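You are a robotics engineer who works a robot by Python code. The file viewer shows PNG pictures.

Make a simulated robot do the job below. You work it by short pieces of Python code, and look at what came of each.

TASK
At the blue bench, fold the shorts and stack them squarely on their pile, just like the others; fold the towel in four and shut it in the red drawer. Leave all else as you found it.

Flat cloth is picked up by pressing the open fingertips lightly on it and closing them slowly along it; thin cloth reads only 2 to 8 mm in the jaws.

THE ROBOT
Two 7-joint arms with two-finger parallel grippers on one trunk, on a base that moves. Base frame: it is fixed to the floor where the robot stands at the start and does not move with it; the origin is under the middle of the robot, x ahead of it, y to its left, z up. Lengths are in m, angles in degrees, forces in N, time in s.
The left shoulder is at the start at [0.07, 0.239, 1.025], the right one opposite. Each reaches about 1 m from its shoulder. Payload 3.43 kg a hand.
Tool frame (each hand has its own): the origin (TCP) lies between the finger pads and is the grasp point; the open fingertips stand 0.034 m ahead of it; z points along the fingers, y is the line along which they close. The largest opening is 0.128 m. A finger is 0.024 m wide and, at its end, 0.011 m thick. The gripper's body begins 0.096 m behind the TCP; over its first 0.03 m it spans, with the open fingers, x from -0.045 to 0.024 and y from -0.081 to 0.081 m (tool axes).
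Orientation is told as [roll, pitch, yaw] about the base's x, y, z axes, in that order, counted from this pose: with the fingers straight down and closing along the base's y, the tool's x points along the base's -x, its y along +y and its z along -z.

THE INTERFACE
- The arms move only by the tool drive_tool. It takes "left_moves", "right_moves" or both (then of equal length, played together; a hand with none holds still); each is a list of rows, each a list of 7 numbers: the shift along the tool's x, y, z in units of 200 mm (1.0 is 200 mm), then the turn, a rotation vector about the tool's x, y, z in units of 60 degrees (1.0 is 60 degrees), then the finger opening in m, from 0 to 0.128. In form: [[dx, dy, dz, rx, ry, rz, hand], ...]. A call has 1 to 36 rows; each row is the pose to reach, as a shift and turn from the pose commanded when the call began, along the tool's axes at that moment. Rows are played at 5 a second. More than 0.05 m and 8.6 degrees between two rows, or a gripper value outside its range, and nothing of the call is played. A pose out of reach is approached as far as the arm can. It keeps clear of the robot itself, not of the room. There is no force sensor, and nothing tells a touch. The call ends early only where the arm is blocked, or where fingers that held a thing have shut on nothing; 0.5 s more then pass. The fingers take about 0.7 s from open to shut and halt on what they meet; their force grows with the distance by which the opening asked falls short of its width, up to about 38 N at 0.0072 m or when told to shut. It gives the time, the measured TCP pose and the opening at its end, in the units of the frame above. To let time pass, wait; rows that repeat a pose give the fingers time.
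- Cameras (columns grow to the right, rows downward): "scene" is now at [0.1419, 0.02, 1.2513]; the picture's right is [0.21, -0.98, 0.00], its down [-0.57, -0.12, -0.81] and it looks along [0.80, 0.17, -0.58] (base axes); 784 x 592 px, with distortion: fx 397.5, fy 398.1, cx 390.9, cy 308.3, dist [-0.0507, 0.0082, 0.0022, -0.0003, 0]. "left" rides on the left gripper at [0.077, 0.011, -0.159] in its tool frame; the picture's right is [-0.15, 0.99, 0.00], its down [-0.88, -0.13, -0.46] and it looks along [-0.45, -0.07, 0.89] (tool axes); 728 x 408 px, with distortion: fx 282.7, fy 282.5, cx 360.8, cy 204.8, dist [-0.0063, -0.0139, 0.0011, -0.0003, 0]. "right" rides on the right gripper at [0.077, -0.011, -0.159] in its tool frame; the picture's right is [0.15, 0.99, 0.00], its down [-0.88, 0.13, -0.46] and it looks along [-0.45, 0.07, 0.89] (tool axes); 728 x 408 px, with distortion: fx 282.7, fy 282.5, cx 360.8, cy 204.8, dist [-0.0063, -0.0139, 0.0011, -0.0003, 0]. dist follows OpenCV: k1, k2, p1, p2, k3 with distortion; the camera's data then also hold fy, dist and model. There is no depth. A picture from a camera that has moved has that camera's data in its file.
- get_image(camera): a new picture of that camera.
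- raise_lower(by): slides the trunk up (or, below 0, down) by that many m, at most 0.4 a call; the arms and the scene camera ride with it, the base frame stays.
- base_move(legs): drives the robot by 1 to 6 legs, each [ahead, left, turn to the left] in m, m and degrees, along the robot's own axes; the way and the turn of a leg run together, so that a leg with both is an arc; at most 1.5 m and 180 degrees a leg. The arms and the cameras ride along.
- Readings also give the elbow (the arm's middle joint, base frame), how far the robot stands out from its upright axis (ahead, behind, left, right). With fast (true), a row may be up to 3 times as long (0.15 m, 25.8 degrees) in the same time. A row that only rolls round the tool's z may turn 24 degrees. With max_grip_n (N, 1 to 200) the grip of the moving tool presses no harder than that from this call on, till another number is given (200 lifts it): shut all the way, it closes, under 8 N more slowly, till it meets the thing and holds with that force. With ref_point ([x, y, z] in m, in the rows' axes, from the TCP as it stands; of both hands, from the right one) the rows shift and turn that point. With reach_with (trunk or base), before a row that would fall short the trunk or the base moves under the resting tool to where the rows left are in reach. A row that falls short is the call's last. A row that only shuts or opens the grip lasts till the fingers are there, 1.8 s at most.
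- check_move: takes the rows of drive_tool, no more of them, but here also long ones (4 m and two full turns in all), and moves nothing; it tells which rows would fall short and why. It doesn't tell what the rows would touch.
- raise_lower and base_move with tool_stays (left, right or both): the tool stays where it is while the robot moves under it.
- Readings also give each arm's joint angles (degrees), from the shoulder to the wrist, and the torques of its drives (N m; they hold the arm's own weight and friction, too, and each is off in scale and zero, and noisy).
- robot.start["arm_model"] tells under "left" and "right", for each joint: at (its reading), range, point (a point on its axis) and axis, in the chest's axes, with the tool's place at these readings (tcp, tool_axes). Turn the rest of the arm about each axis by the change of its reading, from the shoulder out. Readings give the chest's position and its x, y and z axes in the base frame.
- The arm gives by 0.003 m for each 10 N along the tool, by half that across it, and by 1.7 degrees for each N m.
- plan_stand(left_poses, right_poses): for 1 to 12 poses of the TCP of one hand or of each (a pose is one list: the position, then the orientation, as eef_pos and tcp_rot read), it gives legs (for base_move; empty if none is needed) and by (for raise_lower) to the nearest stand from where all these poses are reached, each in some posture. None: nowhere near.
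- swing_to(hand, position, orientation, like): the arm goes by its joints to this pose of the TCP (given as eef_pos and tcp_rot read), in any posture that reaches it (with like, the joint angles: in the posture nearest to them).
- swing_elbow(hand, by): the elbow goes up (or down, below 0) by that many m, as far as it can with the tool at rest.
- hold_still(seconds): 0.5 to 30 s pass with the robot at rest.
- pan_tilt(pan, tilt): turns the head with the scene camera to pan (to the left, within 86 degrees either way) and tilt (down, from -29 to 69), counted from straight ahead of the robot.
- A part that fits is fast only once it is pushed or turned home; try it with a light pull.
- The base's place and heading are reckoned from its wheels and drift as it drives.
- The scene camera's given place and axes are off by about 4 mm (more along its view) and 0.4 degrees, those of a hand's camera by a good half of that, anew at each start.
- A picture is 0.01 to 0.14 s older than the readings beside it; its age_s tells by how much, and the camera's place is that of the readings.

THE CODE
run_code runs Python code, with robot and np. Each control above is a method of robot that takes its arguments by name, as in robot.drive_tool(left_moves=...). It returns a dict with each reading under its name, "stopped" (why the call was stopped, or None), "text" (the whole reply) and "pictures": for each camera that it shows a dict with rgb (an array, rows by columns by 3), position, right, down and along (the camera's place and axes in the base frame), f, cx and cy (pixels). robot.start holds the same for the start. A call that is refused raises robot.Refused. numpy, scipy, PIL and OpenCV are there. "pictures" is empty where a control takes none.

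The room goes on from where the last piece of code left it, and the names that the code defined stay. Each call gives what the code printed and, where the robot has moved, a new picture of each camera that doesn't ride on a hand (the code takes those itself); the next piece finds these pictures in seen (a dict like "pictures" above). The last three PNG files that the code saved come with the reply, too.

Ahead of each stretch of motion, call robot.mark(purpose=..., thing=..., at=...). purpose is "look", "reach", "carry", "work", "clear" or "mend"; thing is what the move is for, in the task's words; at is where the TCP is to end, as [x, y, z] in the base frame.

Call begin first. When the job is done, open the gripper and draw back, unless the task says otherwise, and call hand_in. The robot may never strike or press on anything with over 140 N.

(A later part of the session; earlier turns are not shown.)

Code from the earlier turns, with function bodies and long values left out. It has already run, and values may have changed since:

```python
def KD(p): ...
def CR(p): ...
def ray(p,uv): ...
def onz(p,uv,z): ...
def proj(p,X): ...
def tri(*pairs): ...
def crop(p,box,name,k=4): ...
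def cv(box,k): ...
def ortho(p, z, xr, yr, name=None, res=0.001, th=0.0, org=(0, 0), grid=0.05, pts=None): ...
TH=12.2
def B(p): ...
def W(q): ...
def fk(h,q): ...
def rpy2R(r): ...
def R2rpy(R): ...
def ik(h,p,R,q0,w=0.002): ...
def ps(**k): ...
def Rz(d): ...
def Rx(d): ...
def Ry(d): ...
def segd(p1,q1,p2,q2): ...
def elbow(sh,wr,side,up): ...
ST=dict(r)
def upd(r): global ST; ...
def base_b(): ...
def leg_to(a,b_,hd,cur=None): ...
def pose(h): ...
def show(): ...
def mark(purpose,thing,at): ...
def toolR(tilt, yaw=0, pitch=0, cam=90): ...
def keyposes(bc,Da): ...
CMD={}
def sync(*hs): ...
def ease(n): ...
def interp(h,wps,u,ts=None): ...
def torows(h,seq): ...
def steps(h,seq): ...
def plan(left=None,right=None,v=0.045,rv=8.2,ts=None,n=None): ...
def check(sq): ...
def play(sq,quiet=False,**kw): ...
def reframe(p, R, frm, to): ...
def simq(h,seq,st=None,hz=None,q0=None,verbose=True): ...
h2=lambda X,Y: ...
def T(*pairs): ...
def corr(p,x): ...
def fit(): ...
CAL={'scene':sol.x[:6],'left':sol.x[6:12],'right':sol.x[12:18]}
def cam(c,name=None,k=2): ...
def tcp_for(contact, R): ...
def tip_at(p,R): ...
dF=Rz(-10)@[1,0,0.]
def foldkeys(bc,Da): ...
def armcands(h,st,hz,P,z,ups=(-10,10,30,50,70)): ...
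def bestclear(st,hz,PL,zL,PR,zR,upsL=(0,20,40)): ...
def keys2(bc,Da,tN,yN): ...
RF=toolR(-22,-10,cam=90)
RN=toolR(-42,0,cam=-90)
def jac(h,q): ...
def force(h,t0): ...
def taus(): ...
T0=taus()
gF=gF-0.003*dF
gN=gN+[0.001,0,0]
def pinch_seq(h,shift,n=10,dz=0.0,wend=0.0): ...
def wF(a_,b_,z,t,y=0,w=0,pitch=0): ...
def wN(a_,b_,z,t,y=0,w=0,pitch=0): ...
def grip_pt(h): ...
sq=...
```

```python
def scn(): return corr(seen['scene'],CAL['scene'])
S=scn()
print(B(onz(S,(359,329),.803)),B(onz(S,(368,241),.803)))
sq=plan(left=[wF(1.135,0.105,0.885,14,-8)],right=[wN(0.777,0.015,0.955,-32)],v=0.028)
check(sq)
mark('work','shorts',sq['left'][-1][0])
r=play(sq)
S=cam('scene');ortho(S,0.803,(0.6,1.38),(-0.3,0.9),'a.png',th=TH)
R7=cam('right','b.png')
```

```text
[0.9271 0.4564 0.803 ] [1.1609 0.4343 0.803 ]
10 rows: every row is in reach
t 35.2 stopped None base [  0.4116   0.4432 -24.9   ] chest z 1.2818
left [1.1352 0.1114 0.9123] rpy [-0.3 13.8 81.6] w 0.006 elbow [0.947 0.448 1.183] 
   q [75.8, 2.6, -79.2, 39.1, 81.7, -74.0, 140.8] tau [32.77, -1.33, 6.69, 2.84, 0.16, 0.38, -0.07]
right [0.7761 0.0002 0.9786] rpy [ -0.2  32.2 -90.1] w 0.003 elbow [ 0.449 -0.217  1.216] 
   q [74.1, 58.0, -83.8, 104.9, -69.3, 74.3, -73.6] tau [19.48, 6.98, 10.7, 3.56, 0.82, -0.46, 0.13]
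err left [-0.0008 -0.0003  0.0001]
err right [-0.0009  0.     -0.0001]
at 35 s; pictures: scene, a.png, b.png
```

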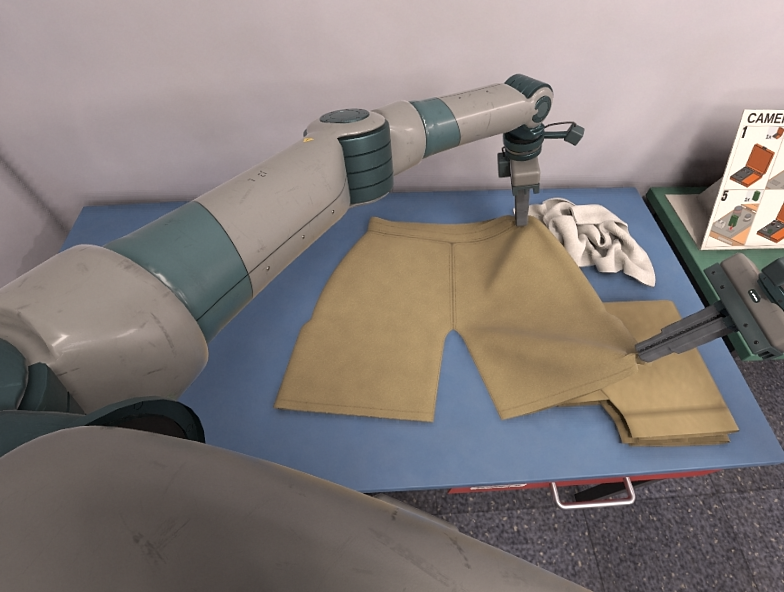

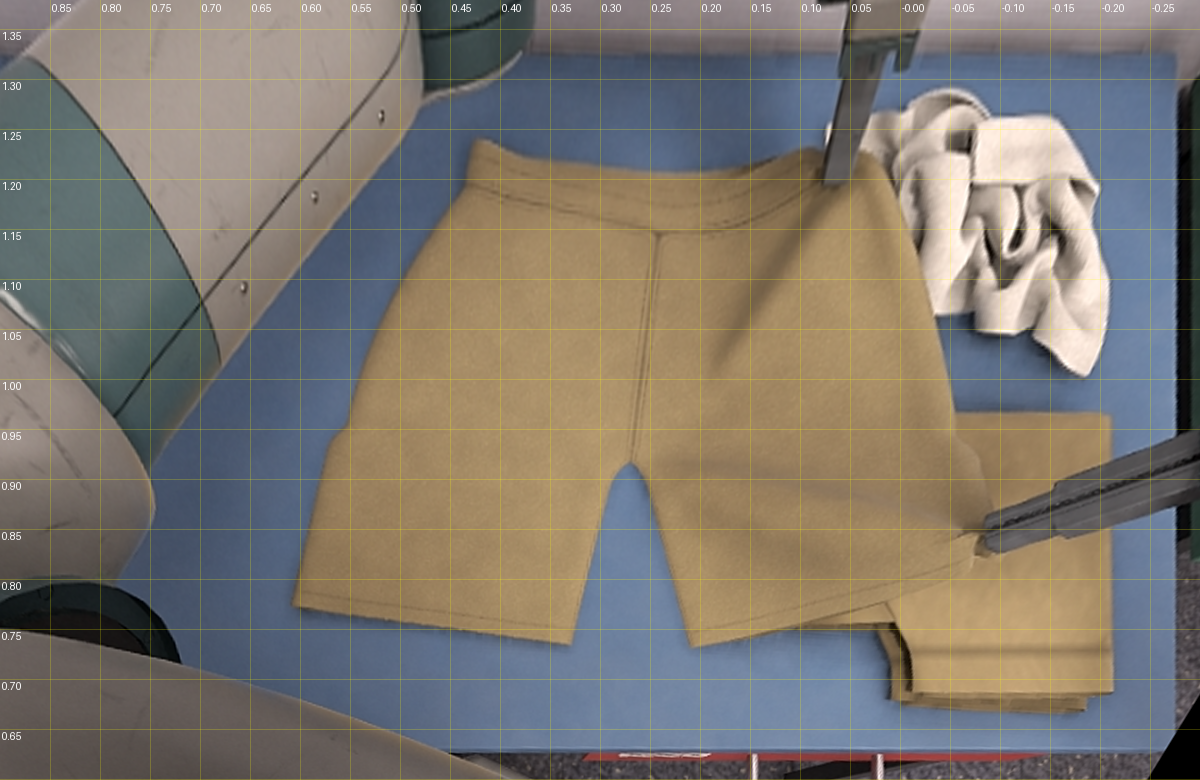

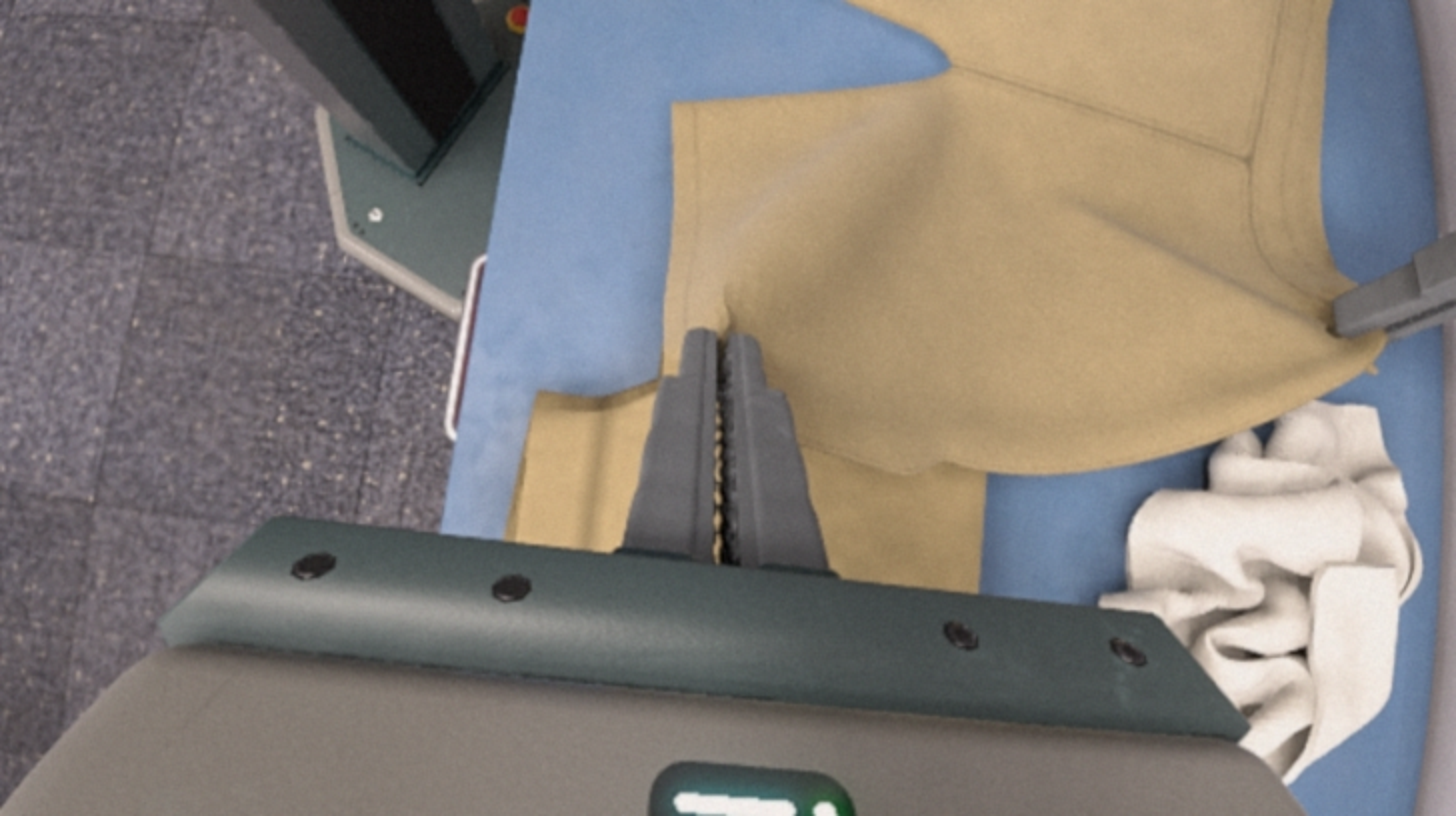

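```python
sqA=plan(left=[wF(1.138,0.17,0.935,20,-8),wF(1.148,0.27,0.945,32,-8)],right=[wN(0.777,0.12,1.02,-25),wN(0.797,0.32,1.03,-10)],v=0.035,ts=[0.42,1])
check(sqA)
oA={h:simq(h,sqA[h]) for h in sqA}
save={h:list(CMD[h]) for h in CMD}
for st in [(0.45,0.48,-5),(0.47,0.47,0),(0.45,0.46,0)]:
  for tN in [0,12]:
    for h in sqA:CMD[h]=list(sqA[h][-1])
    sqB=plan(left=[wF(1.158,0.35,0.895,46,-5),wF(1.167,0.418,0.822,55,0)],right=[wN(0.813,0.47,0.94,0,-4),wN(0.828,0.585,0.822,tN,-7)],v=0.035,ts=[0.5,1])
    print(st,tN)
    for h in sqB:
        o=simq(h,[sqA[h][-1]]+sqB[h],st=st,q0=oA[h][-1][0],verbose=False)
        for k in (0,len(o)//2,-1):print('  ',h,o[k][0].round(0),round(o[k][1],4),o[k][2].round(2))
for h in save:CMD[h]=save[h]
```

```text
14 rows: every row is in reach
2 [ 76.   8. -78.  46.  83. -75. 143.] 0.0 [0.96 0.48 1.19]
5 [ 75.  18. -76.  60.  84. -75. 146.] 0.0 [0.98 0.55 1.19]
8 [ 72.  26. -73.  69.  87. -72. 145.] 0.0 [0.99 0.62 1.17]
11 [ 69.  34. -70.  75.  90. -69. 141.] 0.0 [0.98 0.67 1.16]
13 [ 68.  35. -69.  76.  91. -68. 140.] 0.0 [0.98 0.69 1.16]
2 [ 77.  56. -84. 109. -71.  75. -65.] 0.0 [ 0.47 -0.22  1.23]
5 [ 83.  50. -84. 119. -76.  75. -48.] 0.0 [ 0.51 -0.21  1.25]
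8 [ 87.  37. -87. 125. -83.  76. -28.] 0.0 [ 0.6  -0.17  1.26]
11 [ 90.  20. -89. 124. -87.  79. -12.] 0.0 [ 0.69 -0.08  1.28]
13 [ 91.  15. -90. 122. -87.  80.  -8.] 0.0 [ 0.72 -0.05  1.29]
(0.45, 0.48, -5) 0
   left [ 73.   3. -73.  55.  90. -70. 133.] 0.0 [0.95 0.67 1.17]
   left [ 61.  15. -65.  62.  96. -62. 121.] 0.0 [0.92 0.76 1.09]
   left [ 51.  19. -58.  56. 104. -58. 104.] 0.0 [0.88 0.8  1.04]
   right [ 91.  43. -90. 142. -88.  80.   4.] 0.0138 [ 0.81 -0.06  1.29]
   right [  84.   11.  -99.  128. -100.   86.   27.] 0.0 [0.91 0.15 1.24]
   right [  73.   -4. -106.  105. -110.   81.   25.] 0.0 [0.9  0.26 1.15]
(0.45, 0.48, -5) 12
   left [ 73.   3. -73.  55.  90. -70. 133.] 0.0 [0.95 0.67 1.17]
   left [ 61.  15. -65.  62.  96. -62. 121.] 0.0 [0.92 0.76 1.09]
   left [ 51.  19. -58.  56. 104. -58. 104.] 0.0 [0.88 0.8  1.04]
   right [ 91.  43. -90. 142. -88.  80.   4.] 0.0138 [ 0.81 -0.06  1.29]
   right [  84.   11.  -99.  128. -100.   86.   27.] 0.0 [0.91 0.15 1.24]
   right [  75.  -12. -108.   96. -102.   88.   23.] 0.0 [0.9  0.32 1.16]
(0.47, 0.47, 0) 0
   left [ 72.  -2. -74.  56.  90. -70. 133.] 0.0 [0.95 0.66 1.16]
   left [ 61.  11. -67.  62.  96. -63. 121.] 0.0 [0.92 0.76 1.09]
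   left [ 51.  15. -60.  56. 103. -59. 104.] 0.0 [0.88 0.8  1.03]
   right [ 92.  46. -90. 142. -84.  80.   6.] 0.0452 [ 0.86 -0.05  1.29]
   right [  84.   13.  -99.  133. -102.   87.   35.] 0.0 [0.96 0.17 1.23]
   right [  73.   -2. -106.  110. -112.   82.   32.] 0.0 [0.94 0.27 1.15]
(0.47, 0.47, 0) 12
   left [ 72.  -2. -74.  56.  90. -70. 133.] 0.0 [0.95 0.66 1.16]
   left [ 61.  11. -67.  62.  96. -63. 121.] 0.0 [0.92 0.76 1.09]
   left [ 51.  15. -60.  56. 103. -59. 104.] 0.0 [0.88 0.8  1.03]
   right [ 92.  46. -90. 142. -84.  80.   6.] 0.0452 [ 0.86 -0.05  1.29]
   right [  84.   13.  -99.  133. -102.   87.   35.] 0.0 [0.96 0.17 1.23]
   right [  74.   -9. -108.  100. -102.   89.   30.] 0.0 [0.94 0.33 1.16]
(0.45, 0.46, 0) 0
   left [ 73.  -3. -73.  50.  91. -71. 128.] 0.0 [0.93 0.65 1.17]
   left [ 62.   9. -66.  56.  97. -65. 116.] 0.0 [0.9  0.74 1.1 ]
   left [ 53.  13. -58.  49. 104. -62. 100.] 0.0 [0.87 0.77 1.04]
   right [ 91.  44. -90. 142. -86.  80.   7.] 0.0283 [ 0.85 -0.06  1.29]
   right [  84.   13.  -99.  129. -101.   86.   31.] 0.0 [0.94 0.16 1.24]
   right [  73.   -2. -106.  106. -110.   81.   29.] 0.0 [0.92 0.27 1.15]
(0.45, 0.46, 0) 12
   left [ 73.  -3. -73.  50.  91. -71. 128.] 0.0 [0.93 0.65 1.17]
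   left [ 62.   9. -66.  56.  97. -65. 116.] 0.0 [0.9  0.74 1.1 ]
   left [ 53.  13. -58.  49. 104. -62. 100.] 0.0 [0.87 0.77 1.04]
   right [ 91.  44. -90. 142. -86.  80.   7.] 0.0283 [ 0.85 -0.06  1.29]
   right [  84.   13.  -99.  129. -101.   86.   31.] 0.0 [0.94 0.16 1.23]
   right [  75.  -10. -108.   96. -101.   88.   26.] 0.0 [0.92 0.32 1.16]
at 35 s; pictures: scene
```

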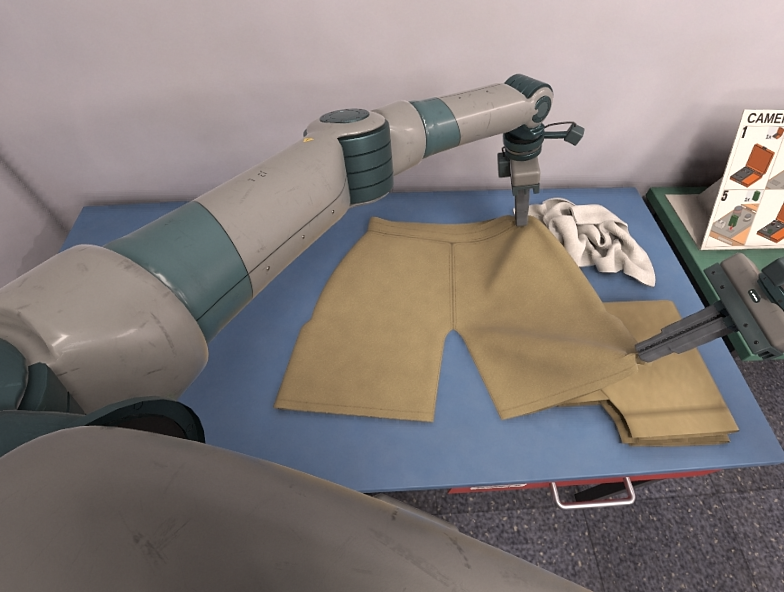

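```python
sqA=plan(left=[wF(1.138,0.17,0.935,18,-8),wF(1.146,0.25,0.945,28,-8),wF(1.154,0.325,0.92,38,-6)],right=[wN(0.777,0.12,1.025,-25),wN(0.79,0.27,1.045,-12),wN(0.807,0.42,0.995,-3)],v=0.035,ts=[0.3,0.65,1])
check(sqA)
mark('work','shorts',sqA['left'][-1][0])
r=play(sqA)
S=cam('scene');ortho(S,0.803,(0.6,1.38),(-0.3,0.9),'a.png',th=TH)
R7=cam('right','b.png')
```

```text
17 rows: every row is in reach
t 40.0 stopped None base [  0.4116   0.4432 -24.9   ] chest z 1.2836
left [1.1557 0.3427 0.9427] rpy [ 0.  38.  84.1] w 0.006 elbow [0.96  0.756 1.144] 
   q [62.8, 43.5, -67.1, 80.5, 95.9, -60.8, 135.1] tau [26.31, 5.21, 10.45, 3.62, 0.37, 0.73, 0.0]
right [0.8066 0.4184 1.0236] rpy [  0.    3.3 -90. ] w 0.003 elbow [0.781 0.069 1.292] 
   q [91.4, -2.7, -94.9, 114.4, -91.1, 81.6, 2.3] tau [21.77, 2.88, 10.69, 1.92, 0.41, -0.43, 0.1]
err left [-0.0001  0.0006  0.0006]
err right [-0.0004 -0.0001  0.0006]
at 40 s; pictures: scene, a.png, b.png
```

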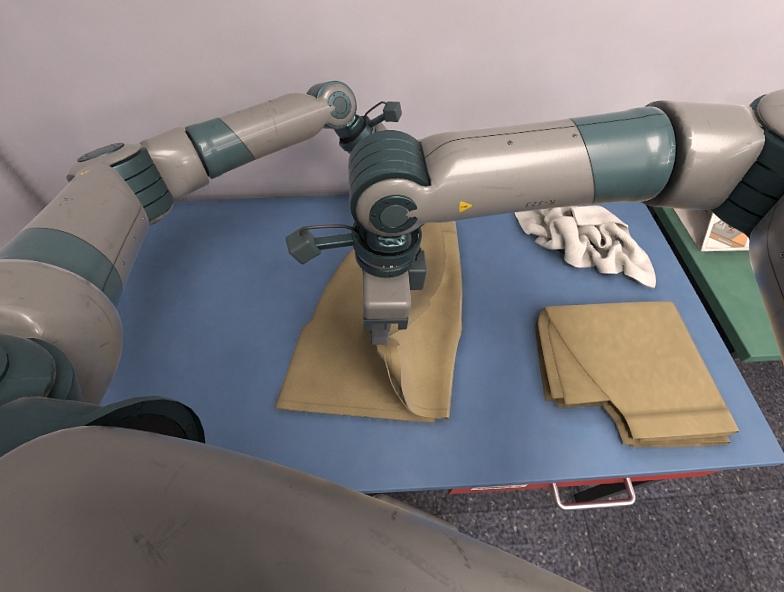

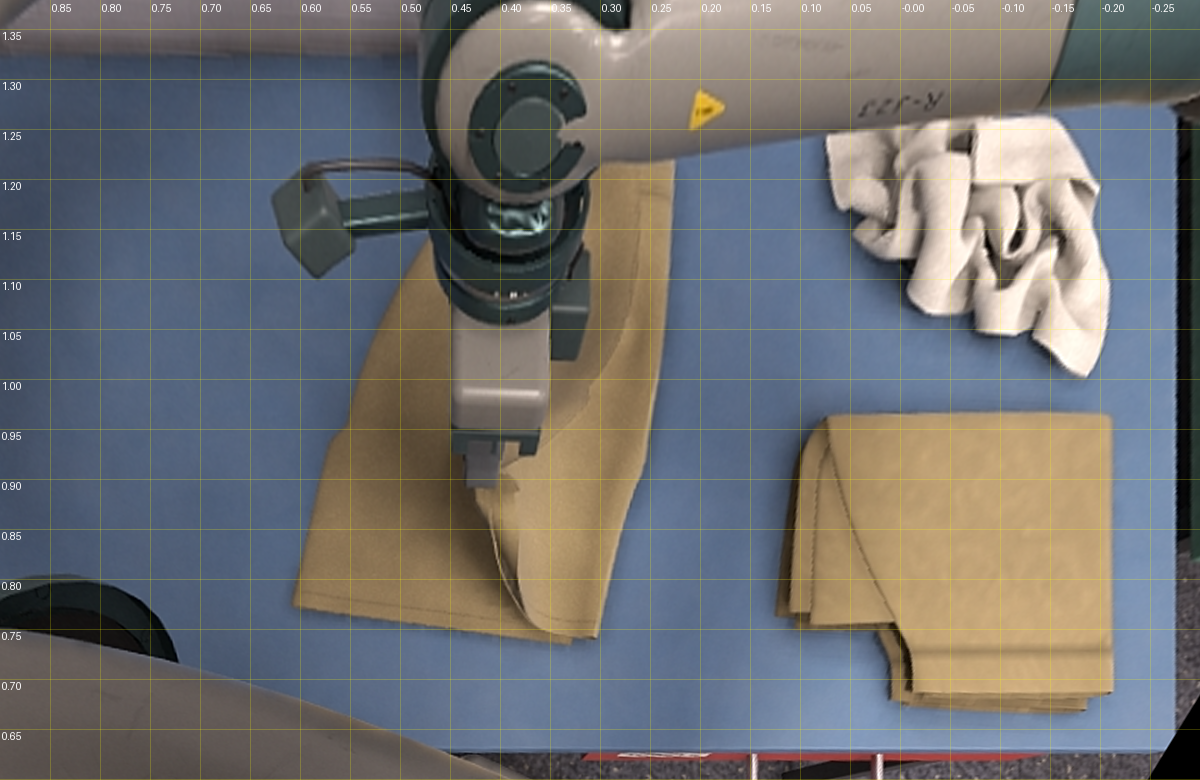

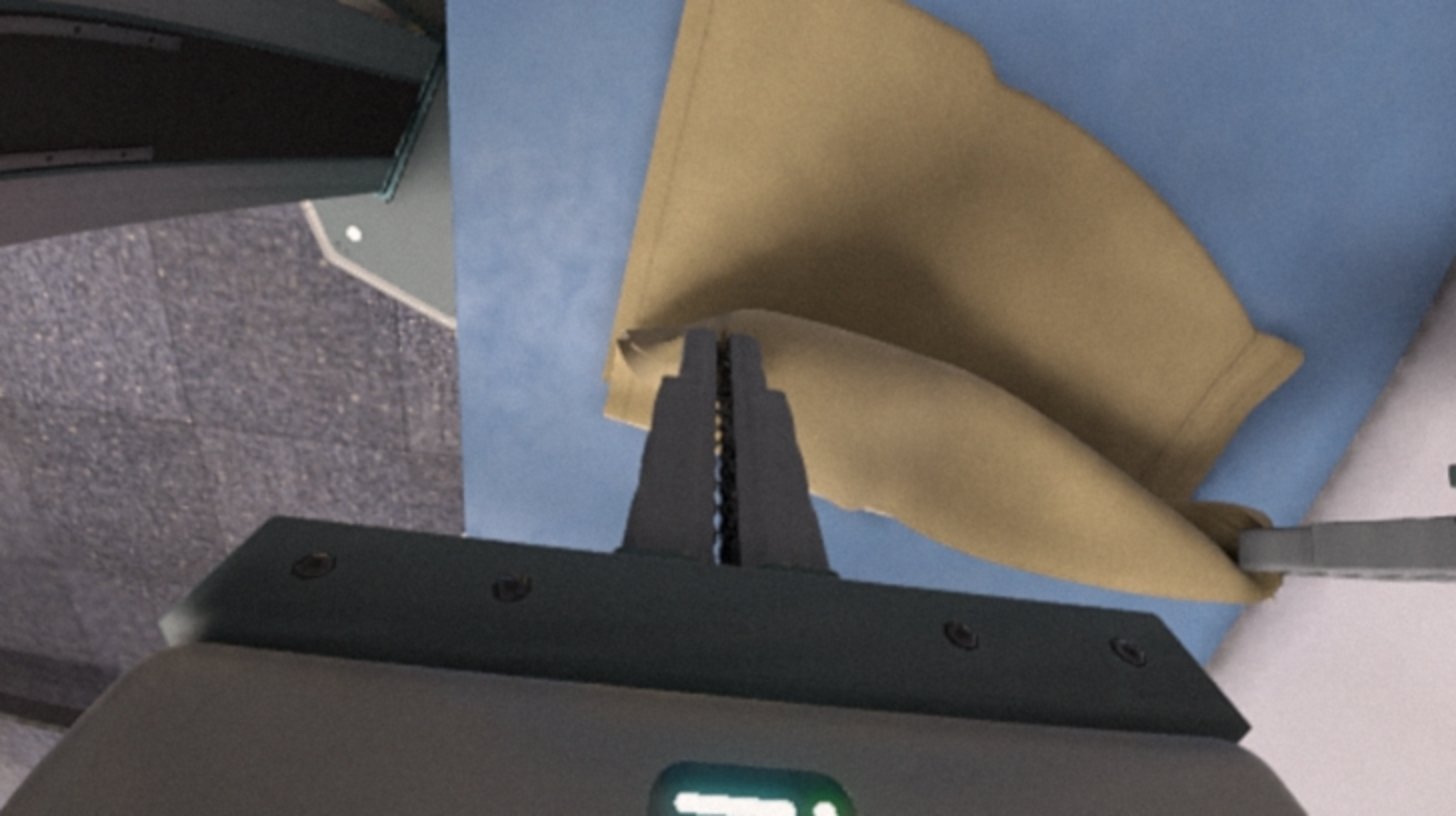

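```python
lg=leg_to(0.43,0.475,-6);print(lg)
mark('work','shorts',pose('left')[0])
r=upd(robot.base_move(legs=[lg],tool_stays='both'));sync();show()
sqB=plan(left=[wF(1.161,0.375,0.875,45,-4),wF(1.167,0.418,0.822,50,0)],right=[wN(0.817,0.51,0.925,3,-4),wN(0.828,0.585,0.825,8,-7)],v=0.03,ts=[0.5,1])
check(sqB)
for h in sqB:simq(h,sqB[h])
S=cam('scene');ortho(S,0.803,(0.6,1.38),(-0.3,0.9),'a.png',th=TH)
R7=cam('right');ortho(R7,0.803,(0.6,1.38),(-0.3,0.9),'b.png',th=TH)
```

```text
[0.009352741602181554, 0.03568877152043638, 18.9]
t 43.5 stopped None base [ 0.4303  0.474  -6.4   ] chest z 1.2848
left [1.1541 0.3369 0.9424] rpy [-0.2 37.7 83.8] w 0.006 elbow [0.928 0.723 1.142] 
   q [69.0, 12.0, -72.0, 60.0, 94.0, -64.9, 128.3] tau [32.38, -1.2, 8.95, 4.23, 0.47, 0.72, -0.09]
right [0.806  0.4162 1.0238] rpy [  0.    3.1 -90.4] w 0.003 elbow [0.871 0.076 1.296] 
   q [92.1, 19.6, -96.6, 133.4, -93.9, 81.5, 18.2] tau [21.15, 2.9, 9.53, 1.85, 0.39, -0.4, 0.14]
12 rows: every row is in reach
2 [ 66.  14. -70.  59.  96. -64. 124.] 0.0 [0.92 0.74 1.13]
5 [ 61.  18. -67.  58. 100. -62. 116.] 0.0 [0.9  0.76 1.1 ]
8 [ 57.  20. -64.  56. 102. -59. 110.] 0.0 [0.89 0.78 1.07]
11 [ 55.  20. -62.  54. 104. -58. 107.] 0.0 [0.88 0.78 1.06]
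2 [ 90.  13. -99. 127. -95.  82.  20.] 0.0 [0.88 0.12 1.28]
5 [  86.    1. -103.  116.  -98.   83.   23.] 0.0 [0.9  0.2  1.25]
8 [  80.   -8. -107.  102. -100.   83.   22.] 0.0 [0.89 0.27 1.21]
11 [  77.  -12. -110.   94. -101.   82.   20.] 0.0 [0.88 0.3  1.18]
at 43 s; pictures: scene, a.png, b.png
```

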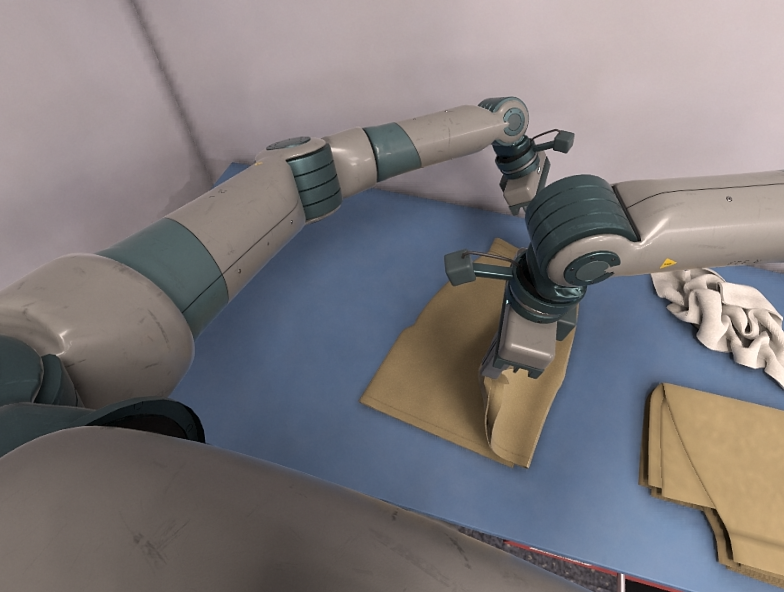

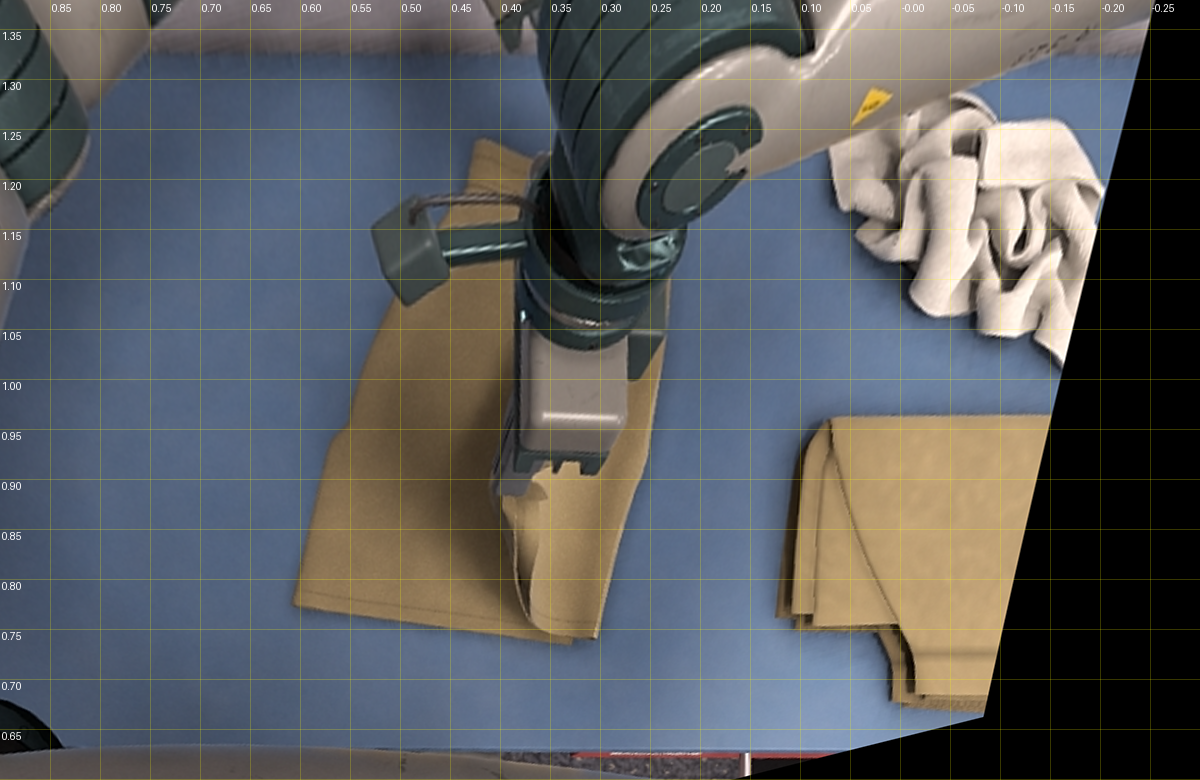

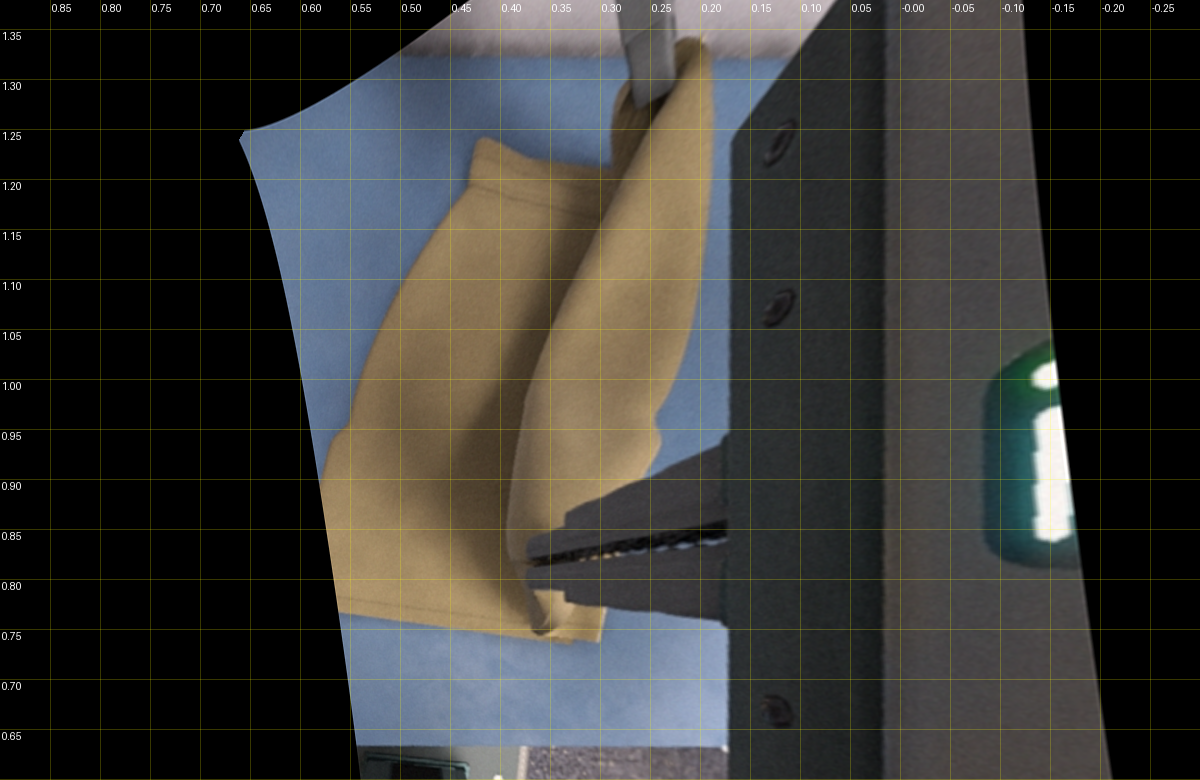

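```python
sqB=plan(left=[wF(1.160,0.37,0.885,45,-4),wF(1.166,0.408,0.84,50,0)],right=[wN(0.816,0.505,0.93,3,-4),wN(0.826,0.572,0.845,8,-7)],v=0.03,ts=[0.5,1])
mark('work','shorts',sqB['left'][-1][0])
r=play(sqB)
S=cam('scene');R7=cam('right','a.png');L7=cam('left','b.png')
ortho(R7,0.806,(0.6,1.38),(0.1,0.8),'c.png',th=TH,res=0.0008)
```

```text
t 46.1 stopped None base [ 0.4303  0.474  -6.4   ] chest z 1.2848
left [1.1658 0.4305 0.8581] rpy [ 0.2 50.1 90.1] w 0.006 elbow [0.882 0.794 1.065] 
   q [55.5, 20.6, -62.1, 58.4, 101.3, -57.9, 111.7] tau [29.39, 1.02, 7.88, 5.46, 0.62, 0.33, -0.01]
right [0.8263 0.5762 0.8725] rpy [  0.3  -8.1 -97. ] w 0.003 elbow [0.887 0.288 1.195] 
   q [78.9, -9.4, -107.9, 100.2, -101.2, 84.0, 23.2] tau [21.02, 0.13, 9.9, 3.72, 0.29, -0.45, 0.19]
err left [-0.0002  0.001   0.0001]
err right [-0.0001  0.0003 -0.0002]
at 46 s; pictures: scene, a.png, b.png, c.png
```

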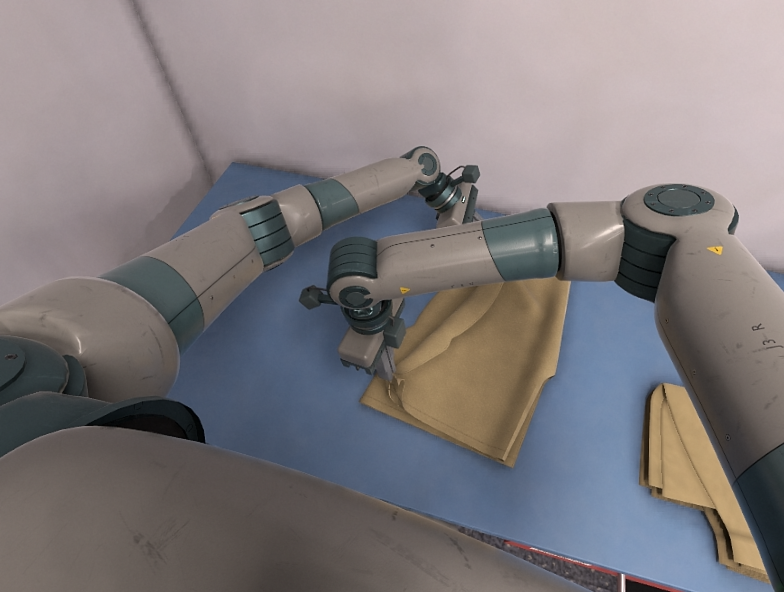

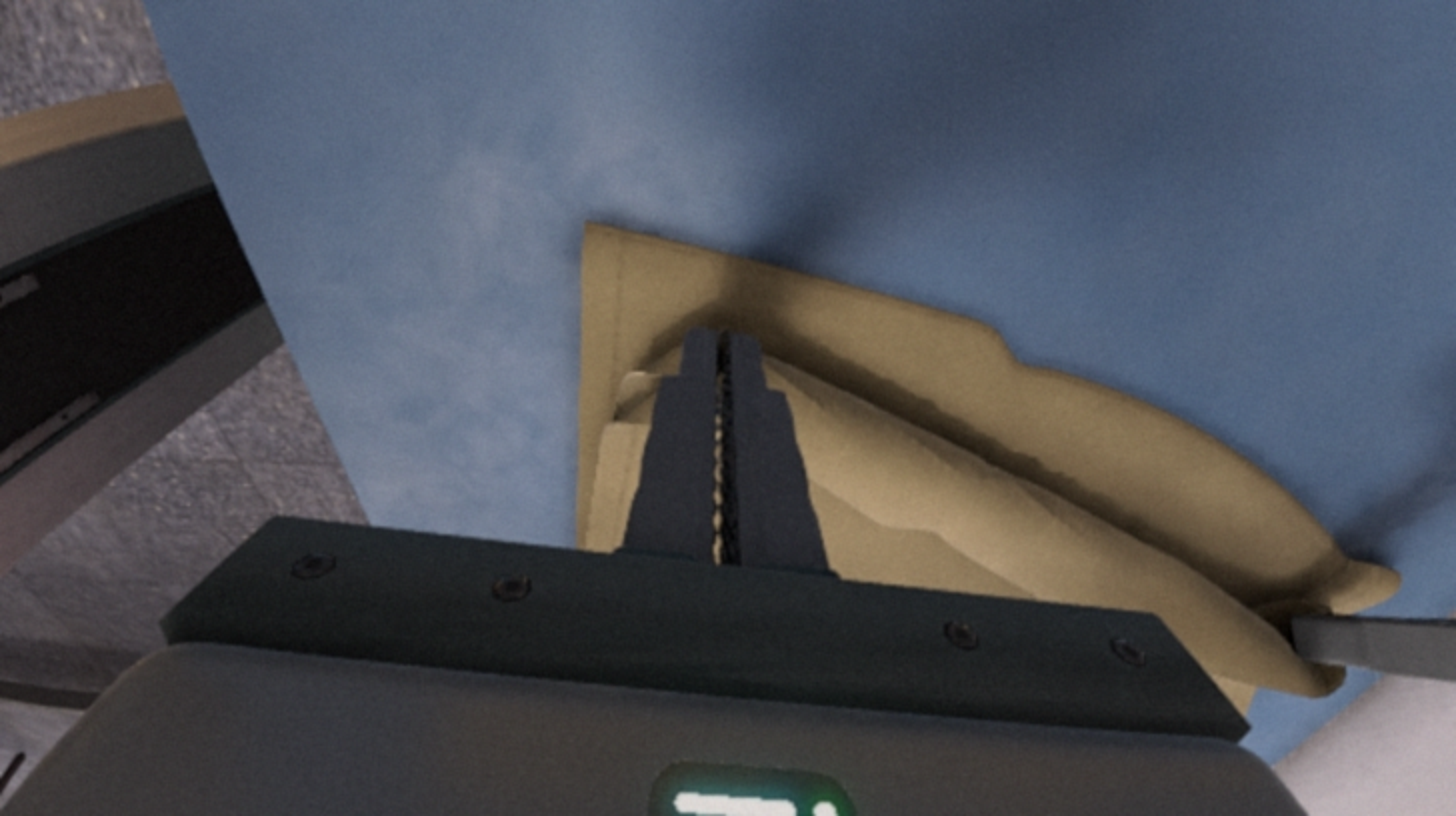

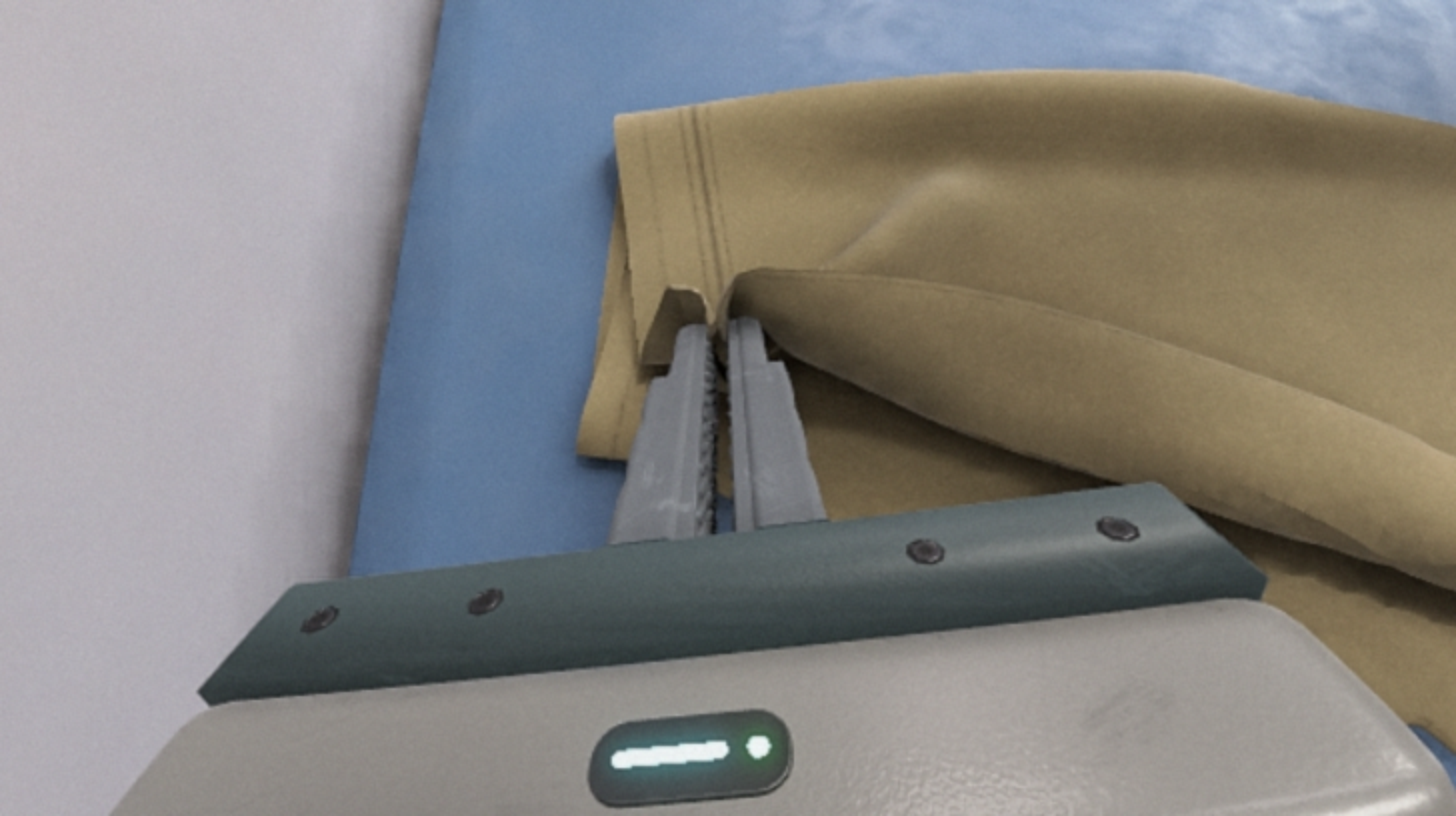

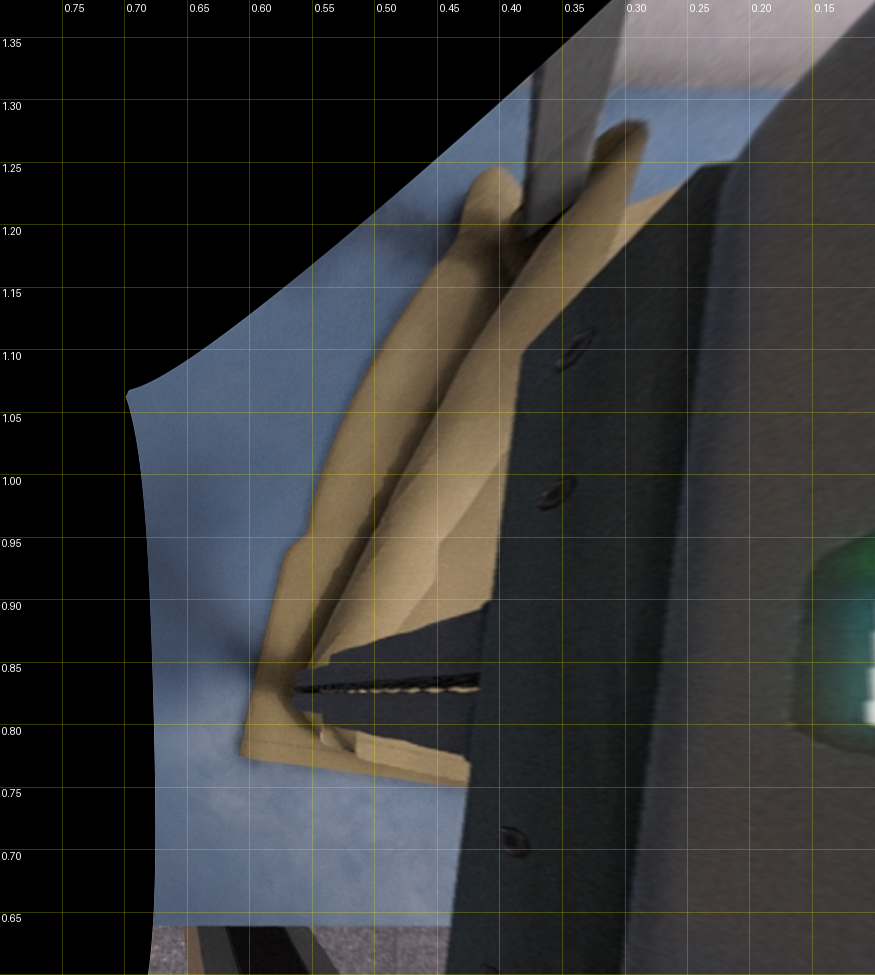

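```python
crop(S,(340,250,600,480),'a.png',5)
ortho(L7,0.81,(0.7,1.3),(0.15,0.7),'b.png',th=TH,res=0.0007)
```

```text
at 46 s; pictures: a.png, b.png
```

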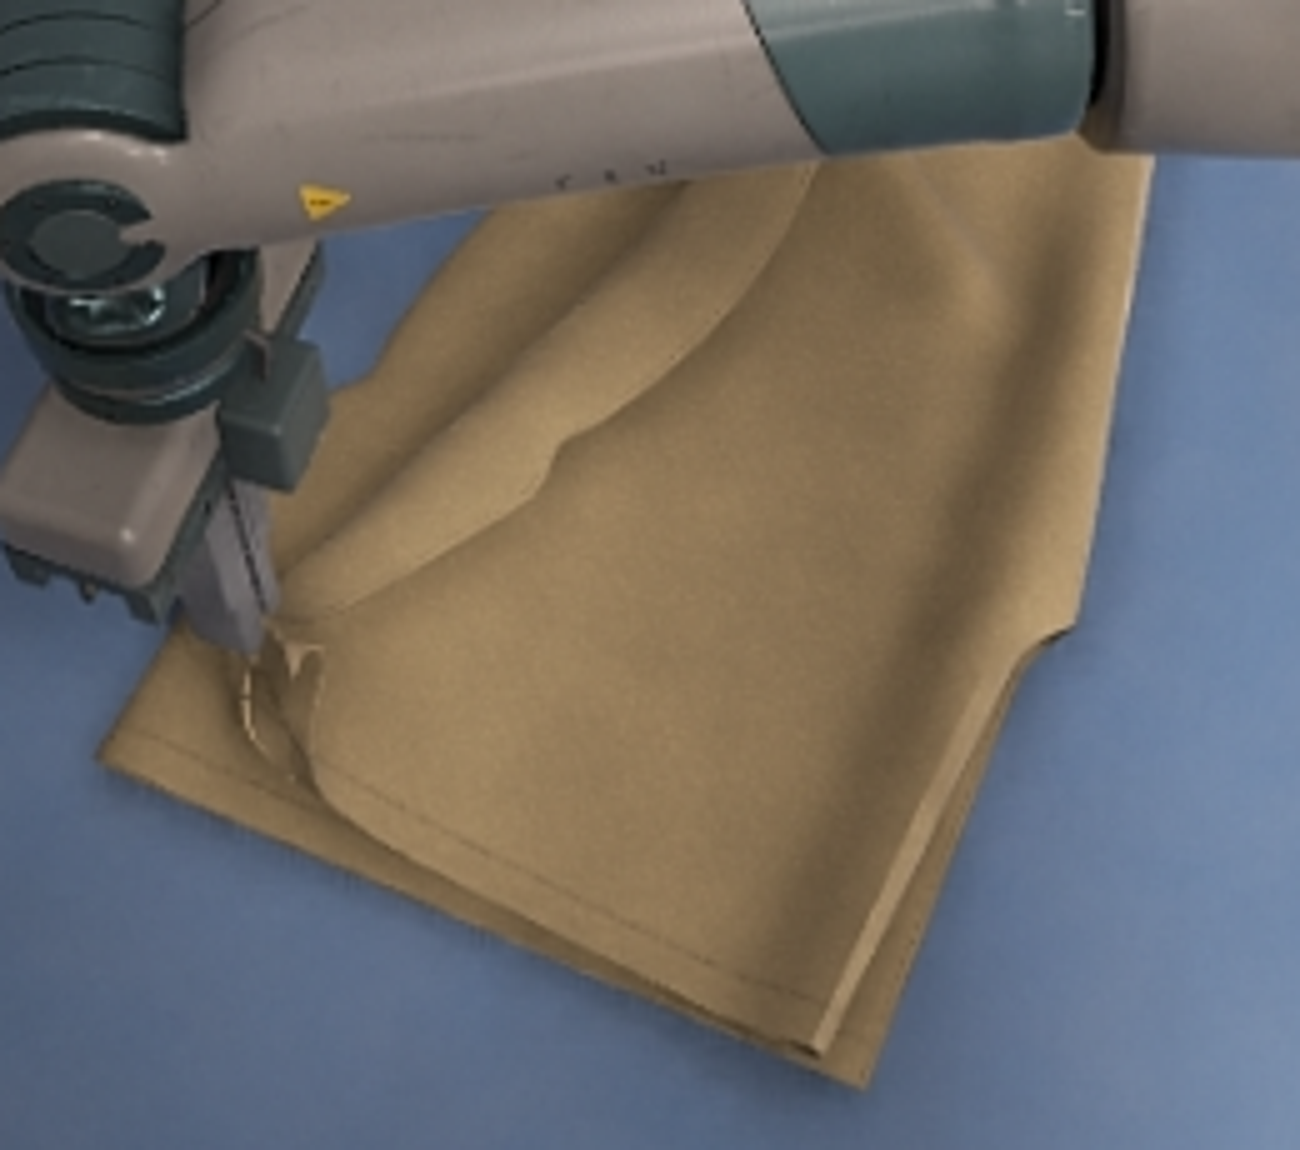

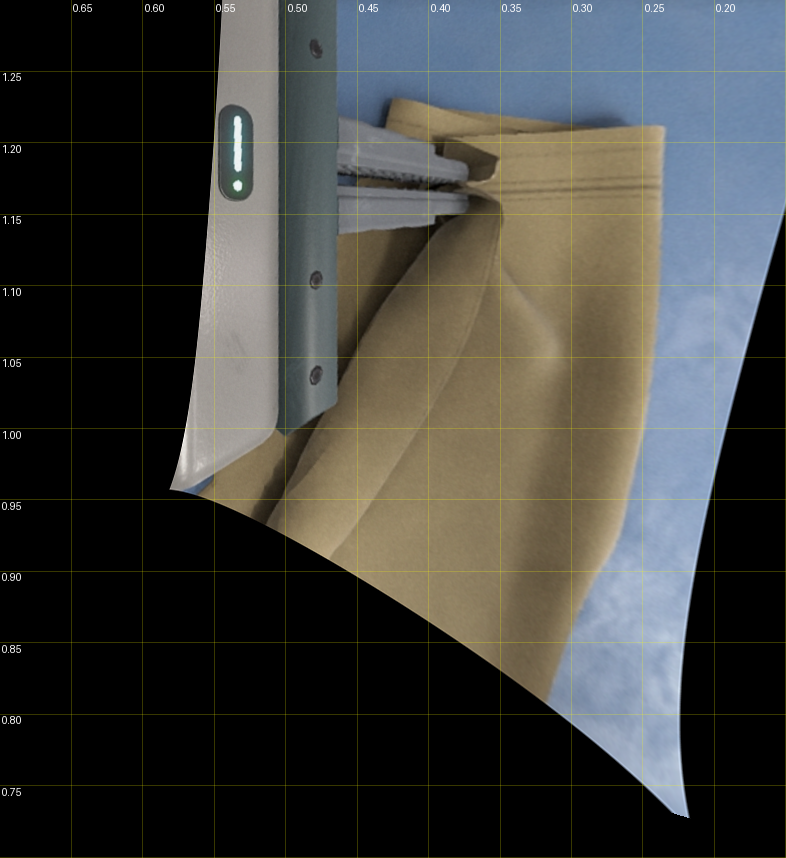

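```python
sq=plan(left=[wF(1.171,0.414,0.824,54,0)],right=[wN(0.815,0.578,0.824,12,-7)],n=4)
mark('work','shorts',sq['left'][-1][0])
r=play(sq,quiet=True)
mark('clear','shorts',[1.13,0.50,0.95])
sq=plan(left=[wF(1.171,0.417,0.826,54,0,0.03),wF(1.165,0.47,0.875,48,0,0.04),wF(1.15,0.50,0.93,35,0,0.05)],right=[wN(0.815,0.580,0.827,12,-7,0.03),wN(0.82,0.59,0.89,5,-7,0.04),wN(0.86,0.50,0.96,-8,-7,0.05)],ts=[0.25,0.62,1],n=11)
print([steps(h,sq[h]) for h in sq]);check(sq)
r=play(sq)
S=cam('scene');R7=cam('right','a.png');L7=cam('left','b.png')
```

```text
[(np.float64(0.03092683076067107), np.float64(4.276315789473685)), (np.float64(0.037061695667971295), np.float64(4.276315789473683))]
11 rows: every row is in reach
t 50.7 stopped None base [ 0.4303  0.474  -6.4   ] chest z 1.284
left [1.1495 0.517  0.9524] rpy [-0.1 35.3 90.1] w 0.0495 elbow [0.891 0.878 1.141] 
   q [65.8, 33.1, -68.2, 78.1, 93.6, -67.8, 132.6] tau [29.44, 3.23, 9.93, 3.77, 0.48, 0.46, -0.06]
right [0.8593 0.4968 0.9879] rpy [ -0.2   8.  -97.1] w 0.049 elbow [0.886 0.13  1.256] 
   q [86.7, 12.0, -96.7, 119.5, -99.2, 77.6, 19.2] tau [23.56, 2.63, 10.51, 2.86, 0.31, -0.54, 0.11]
err left [-0.0005  0.0009 -0.0005]
err right [-0.0002  0.0007  0.0002]
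at 51 s; pictures: scene, a.png, b.png
```

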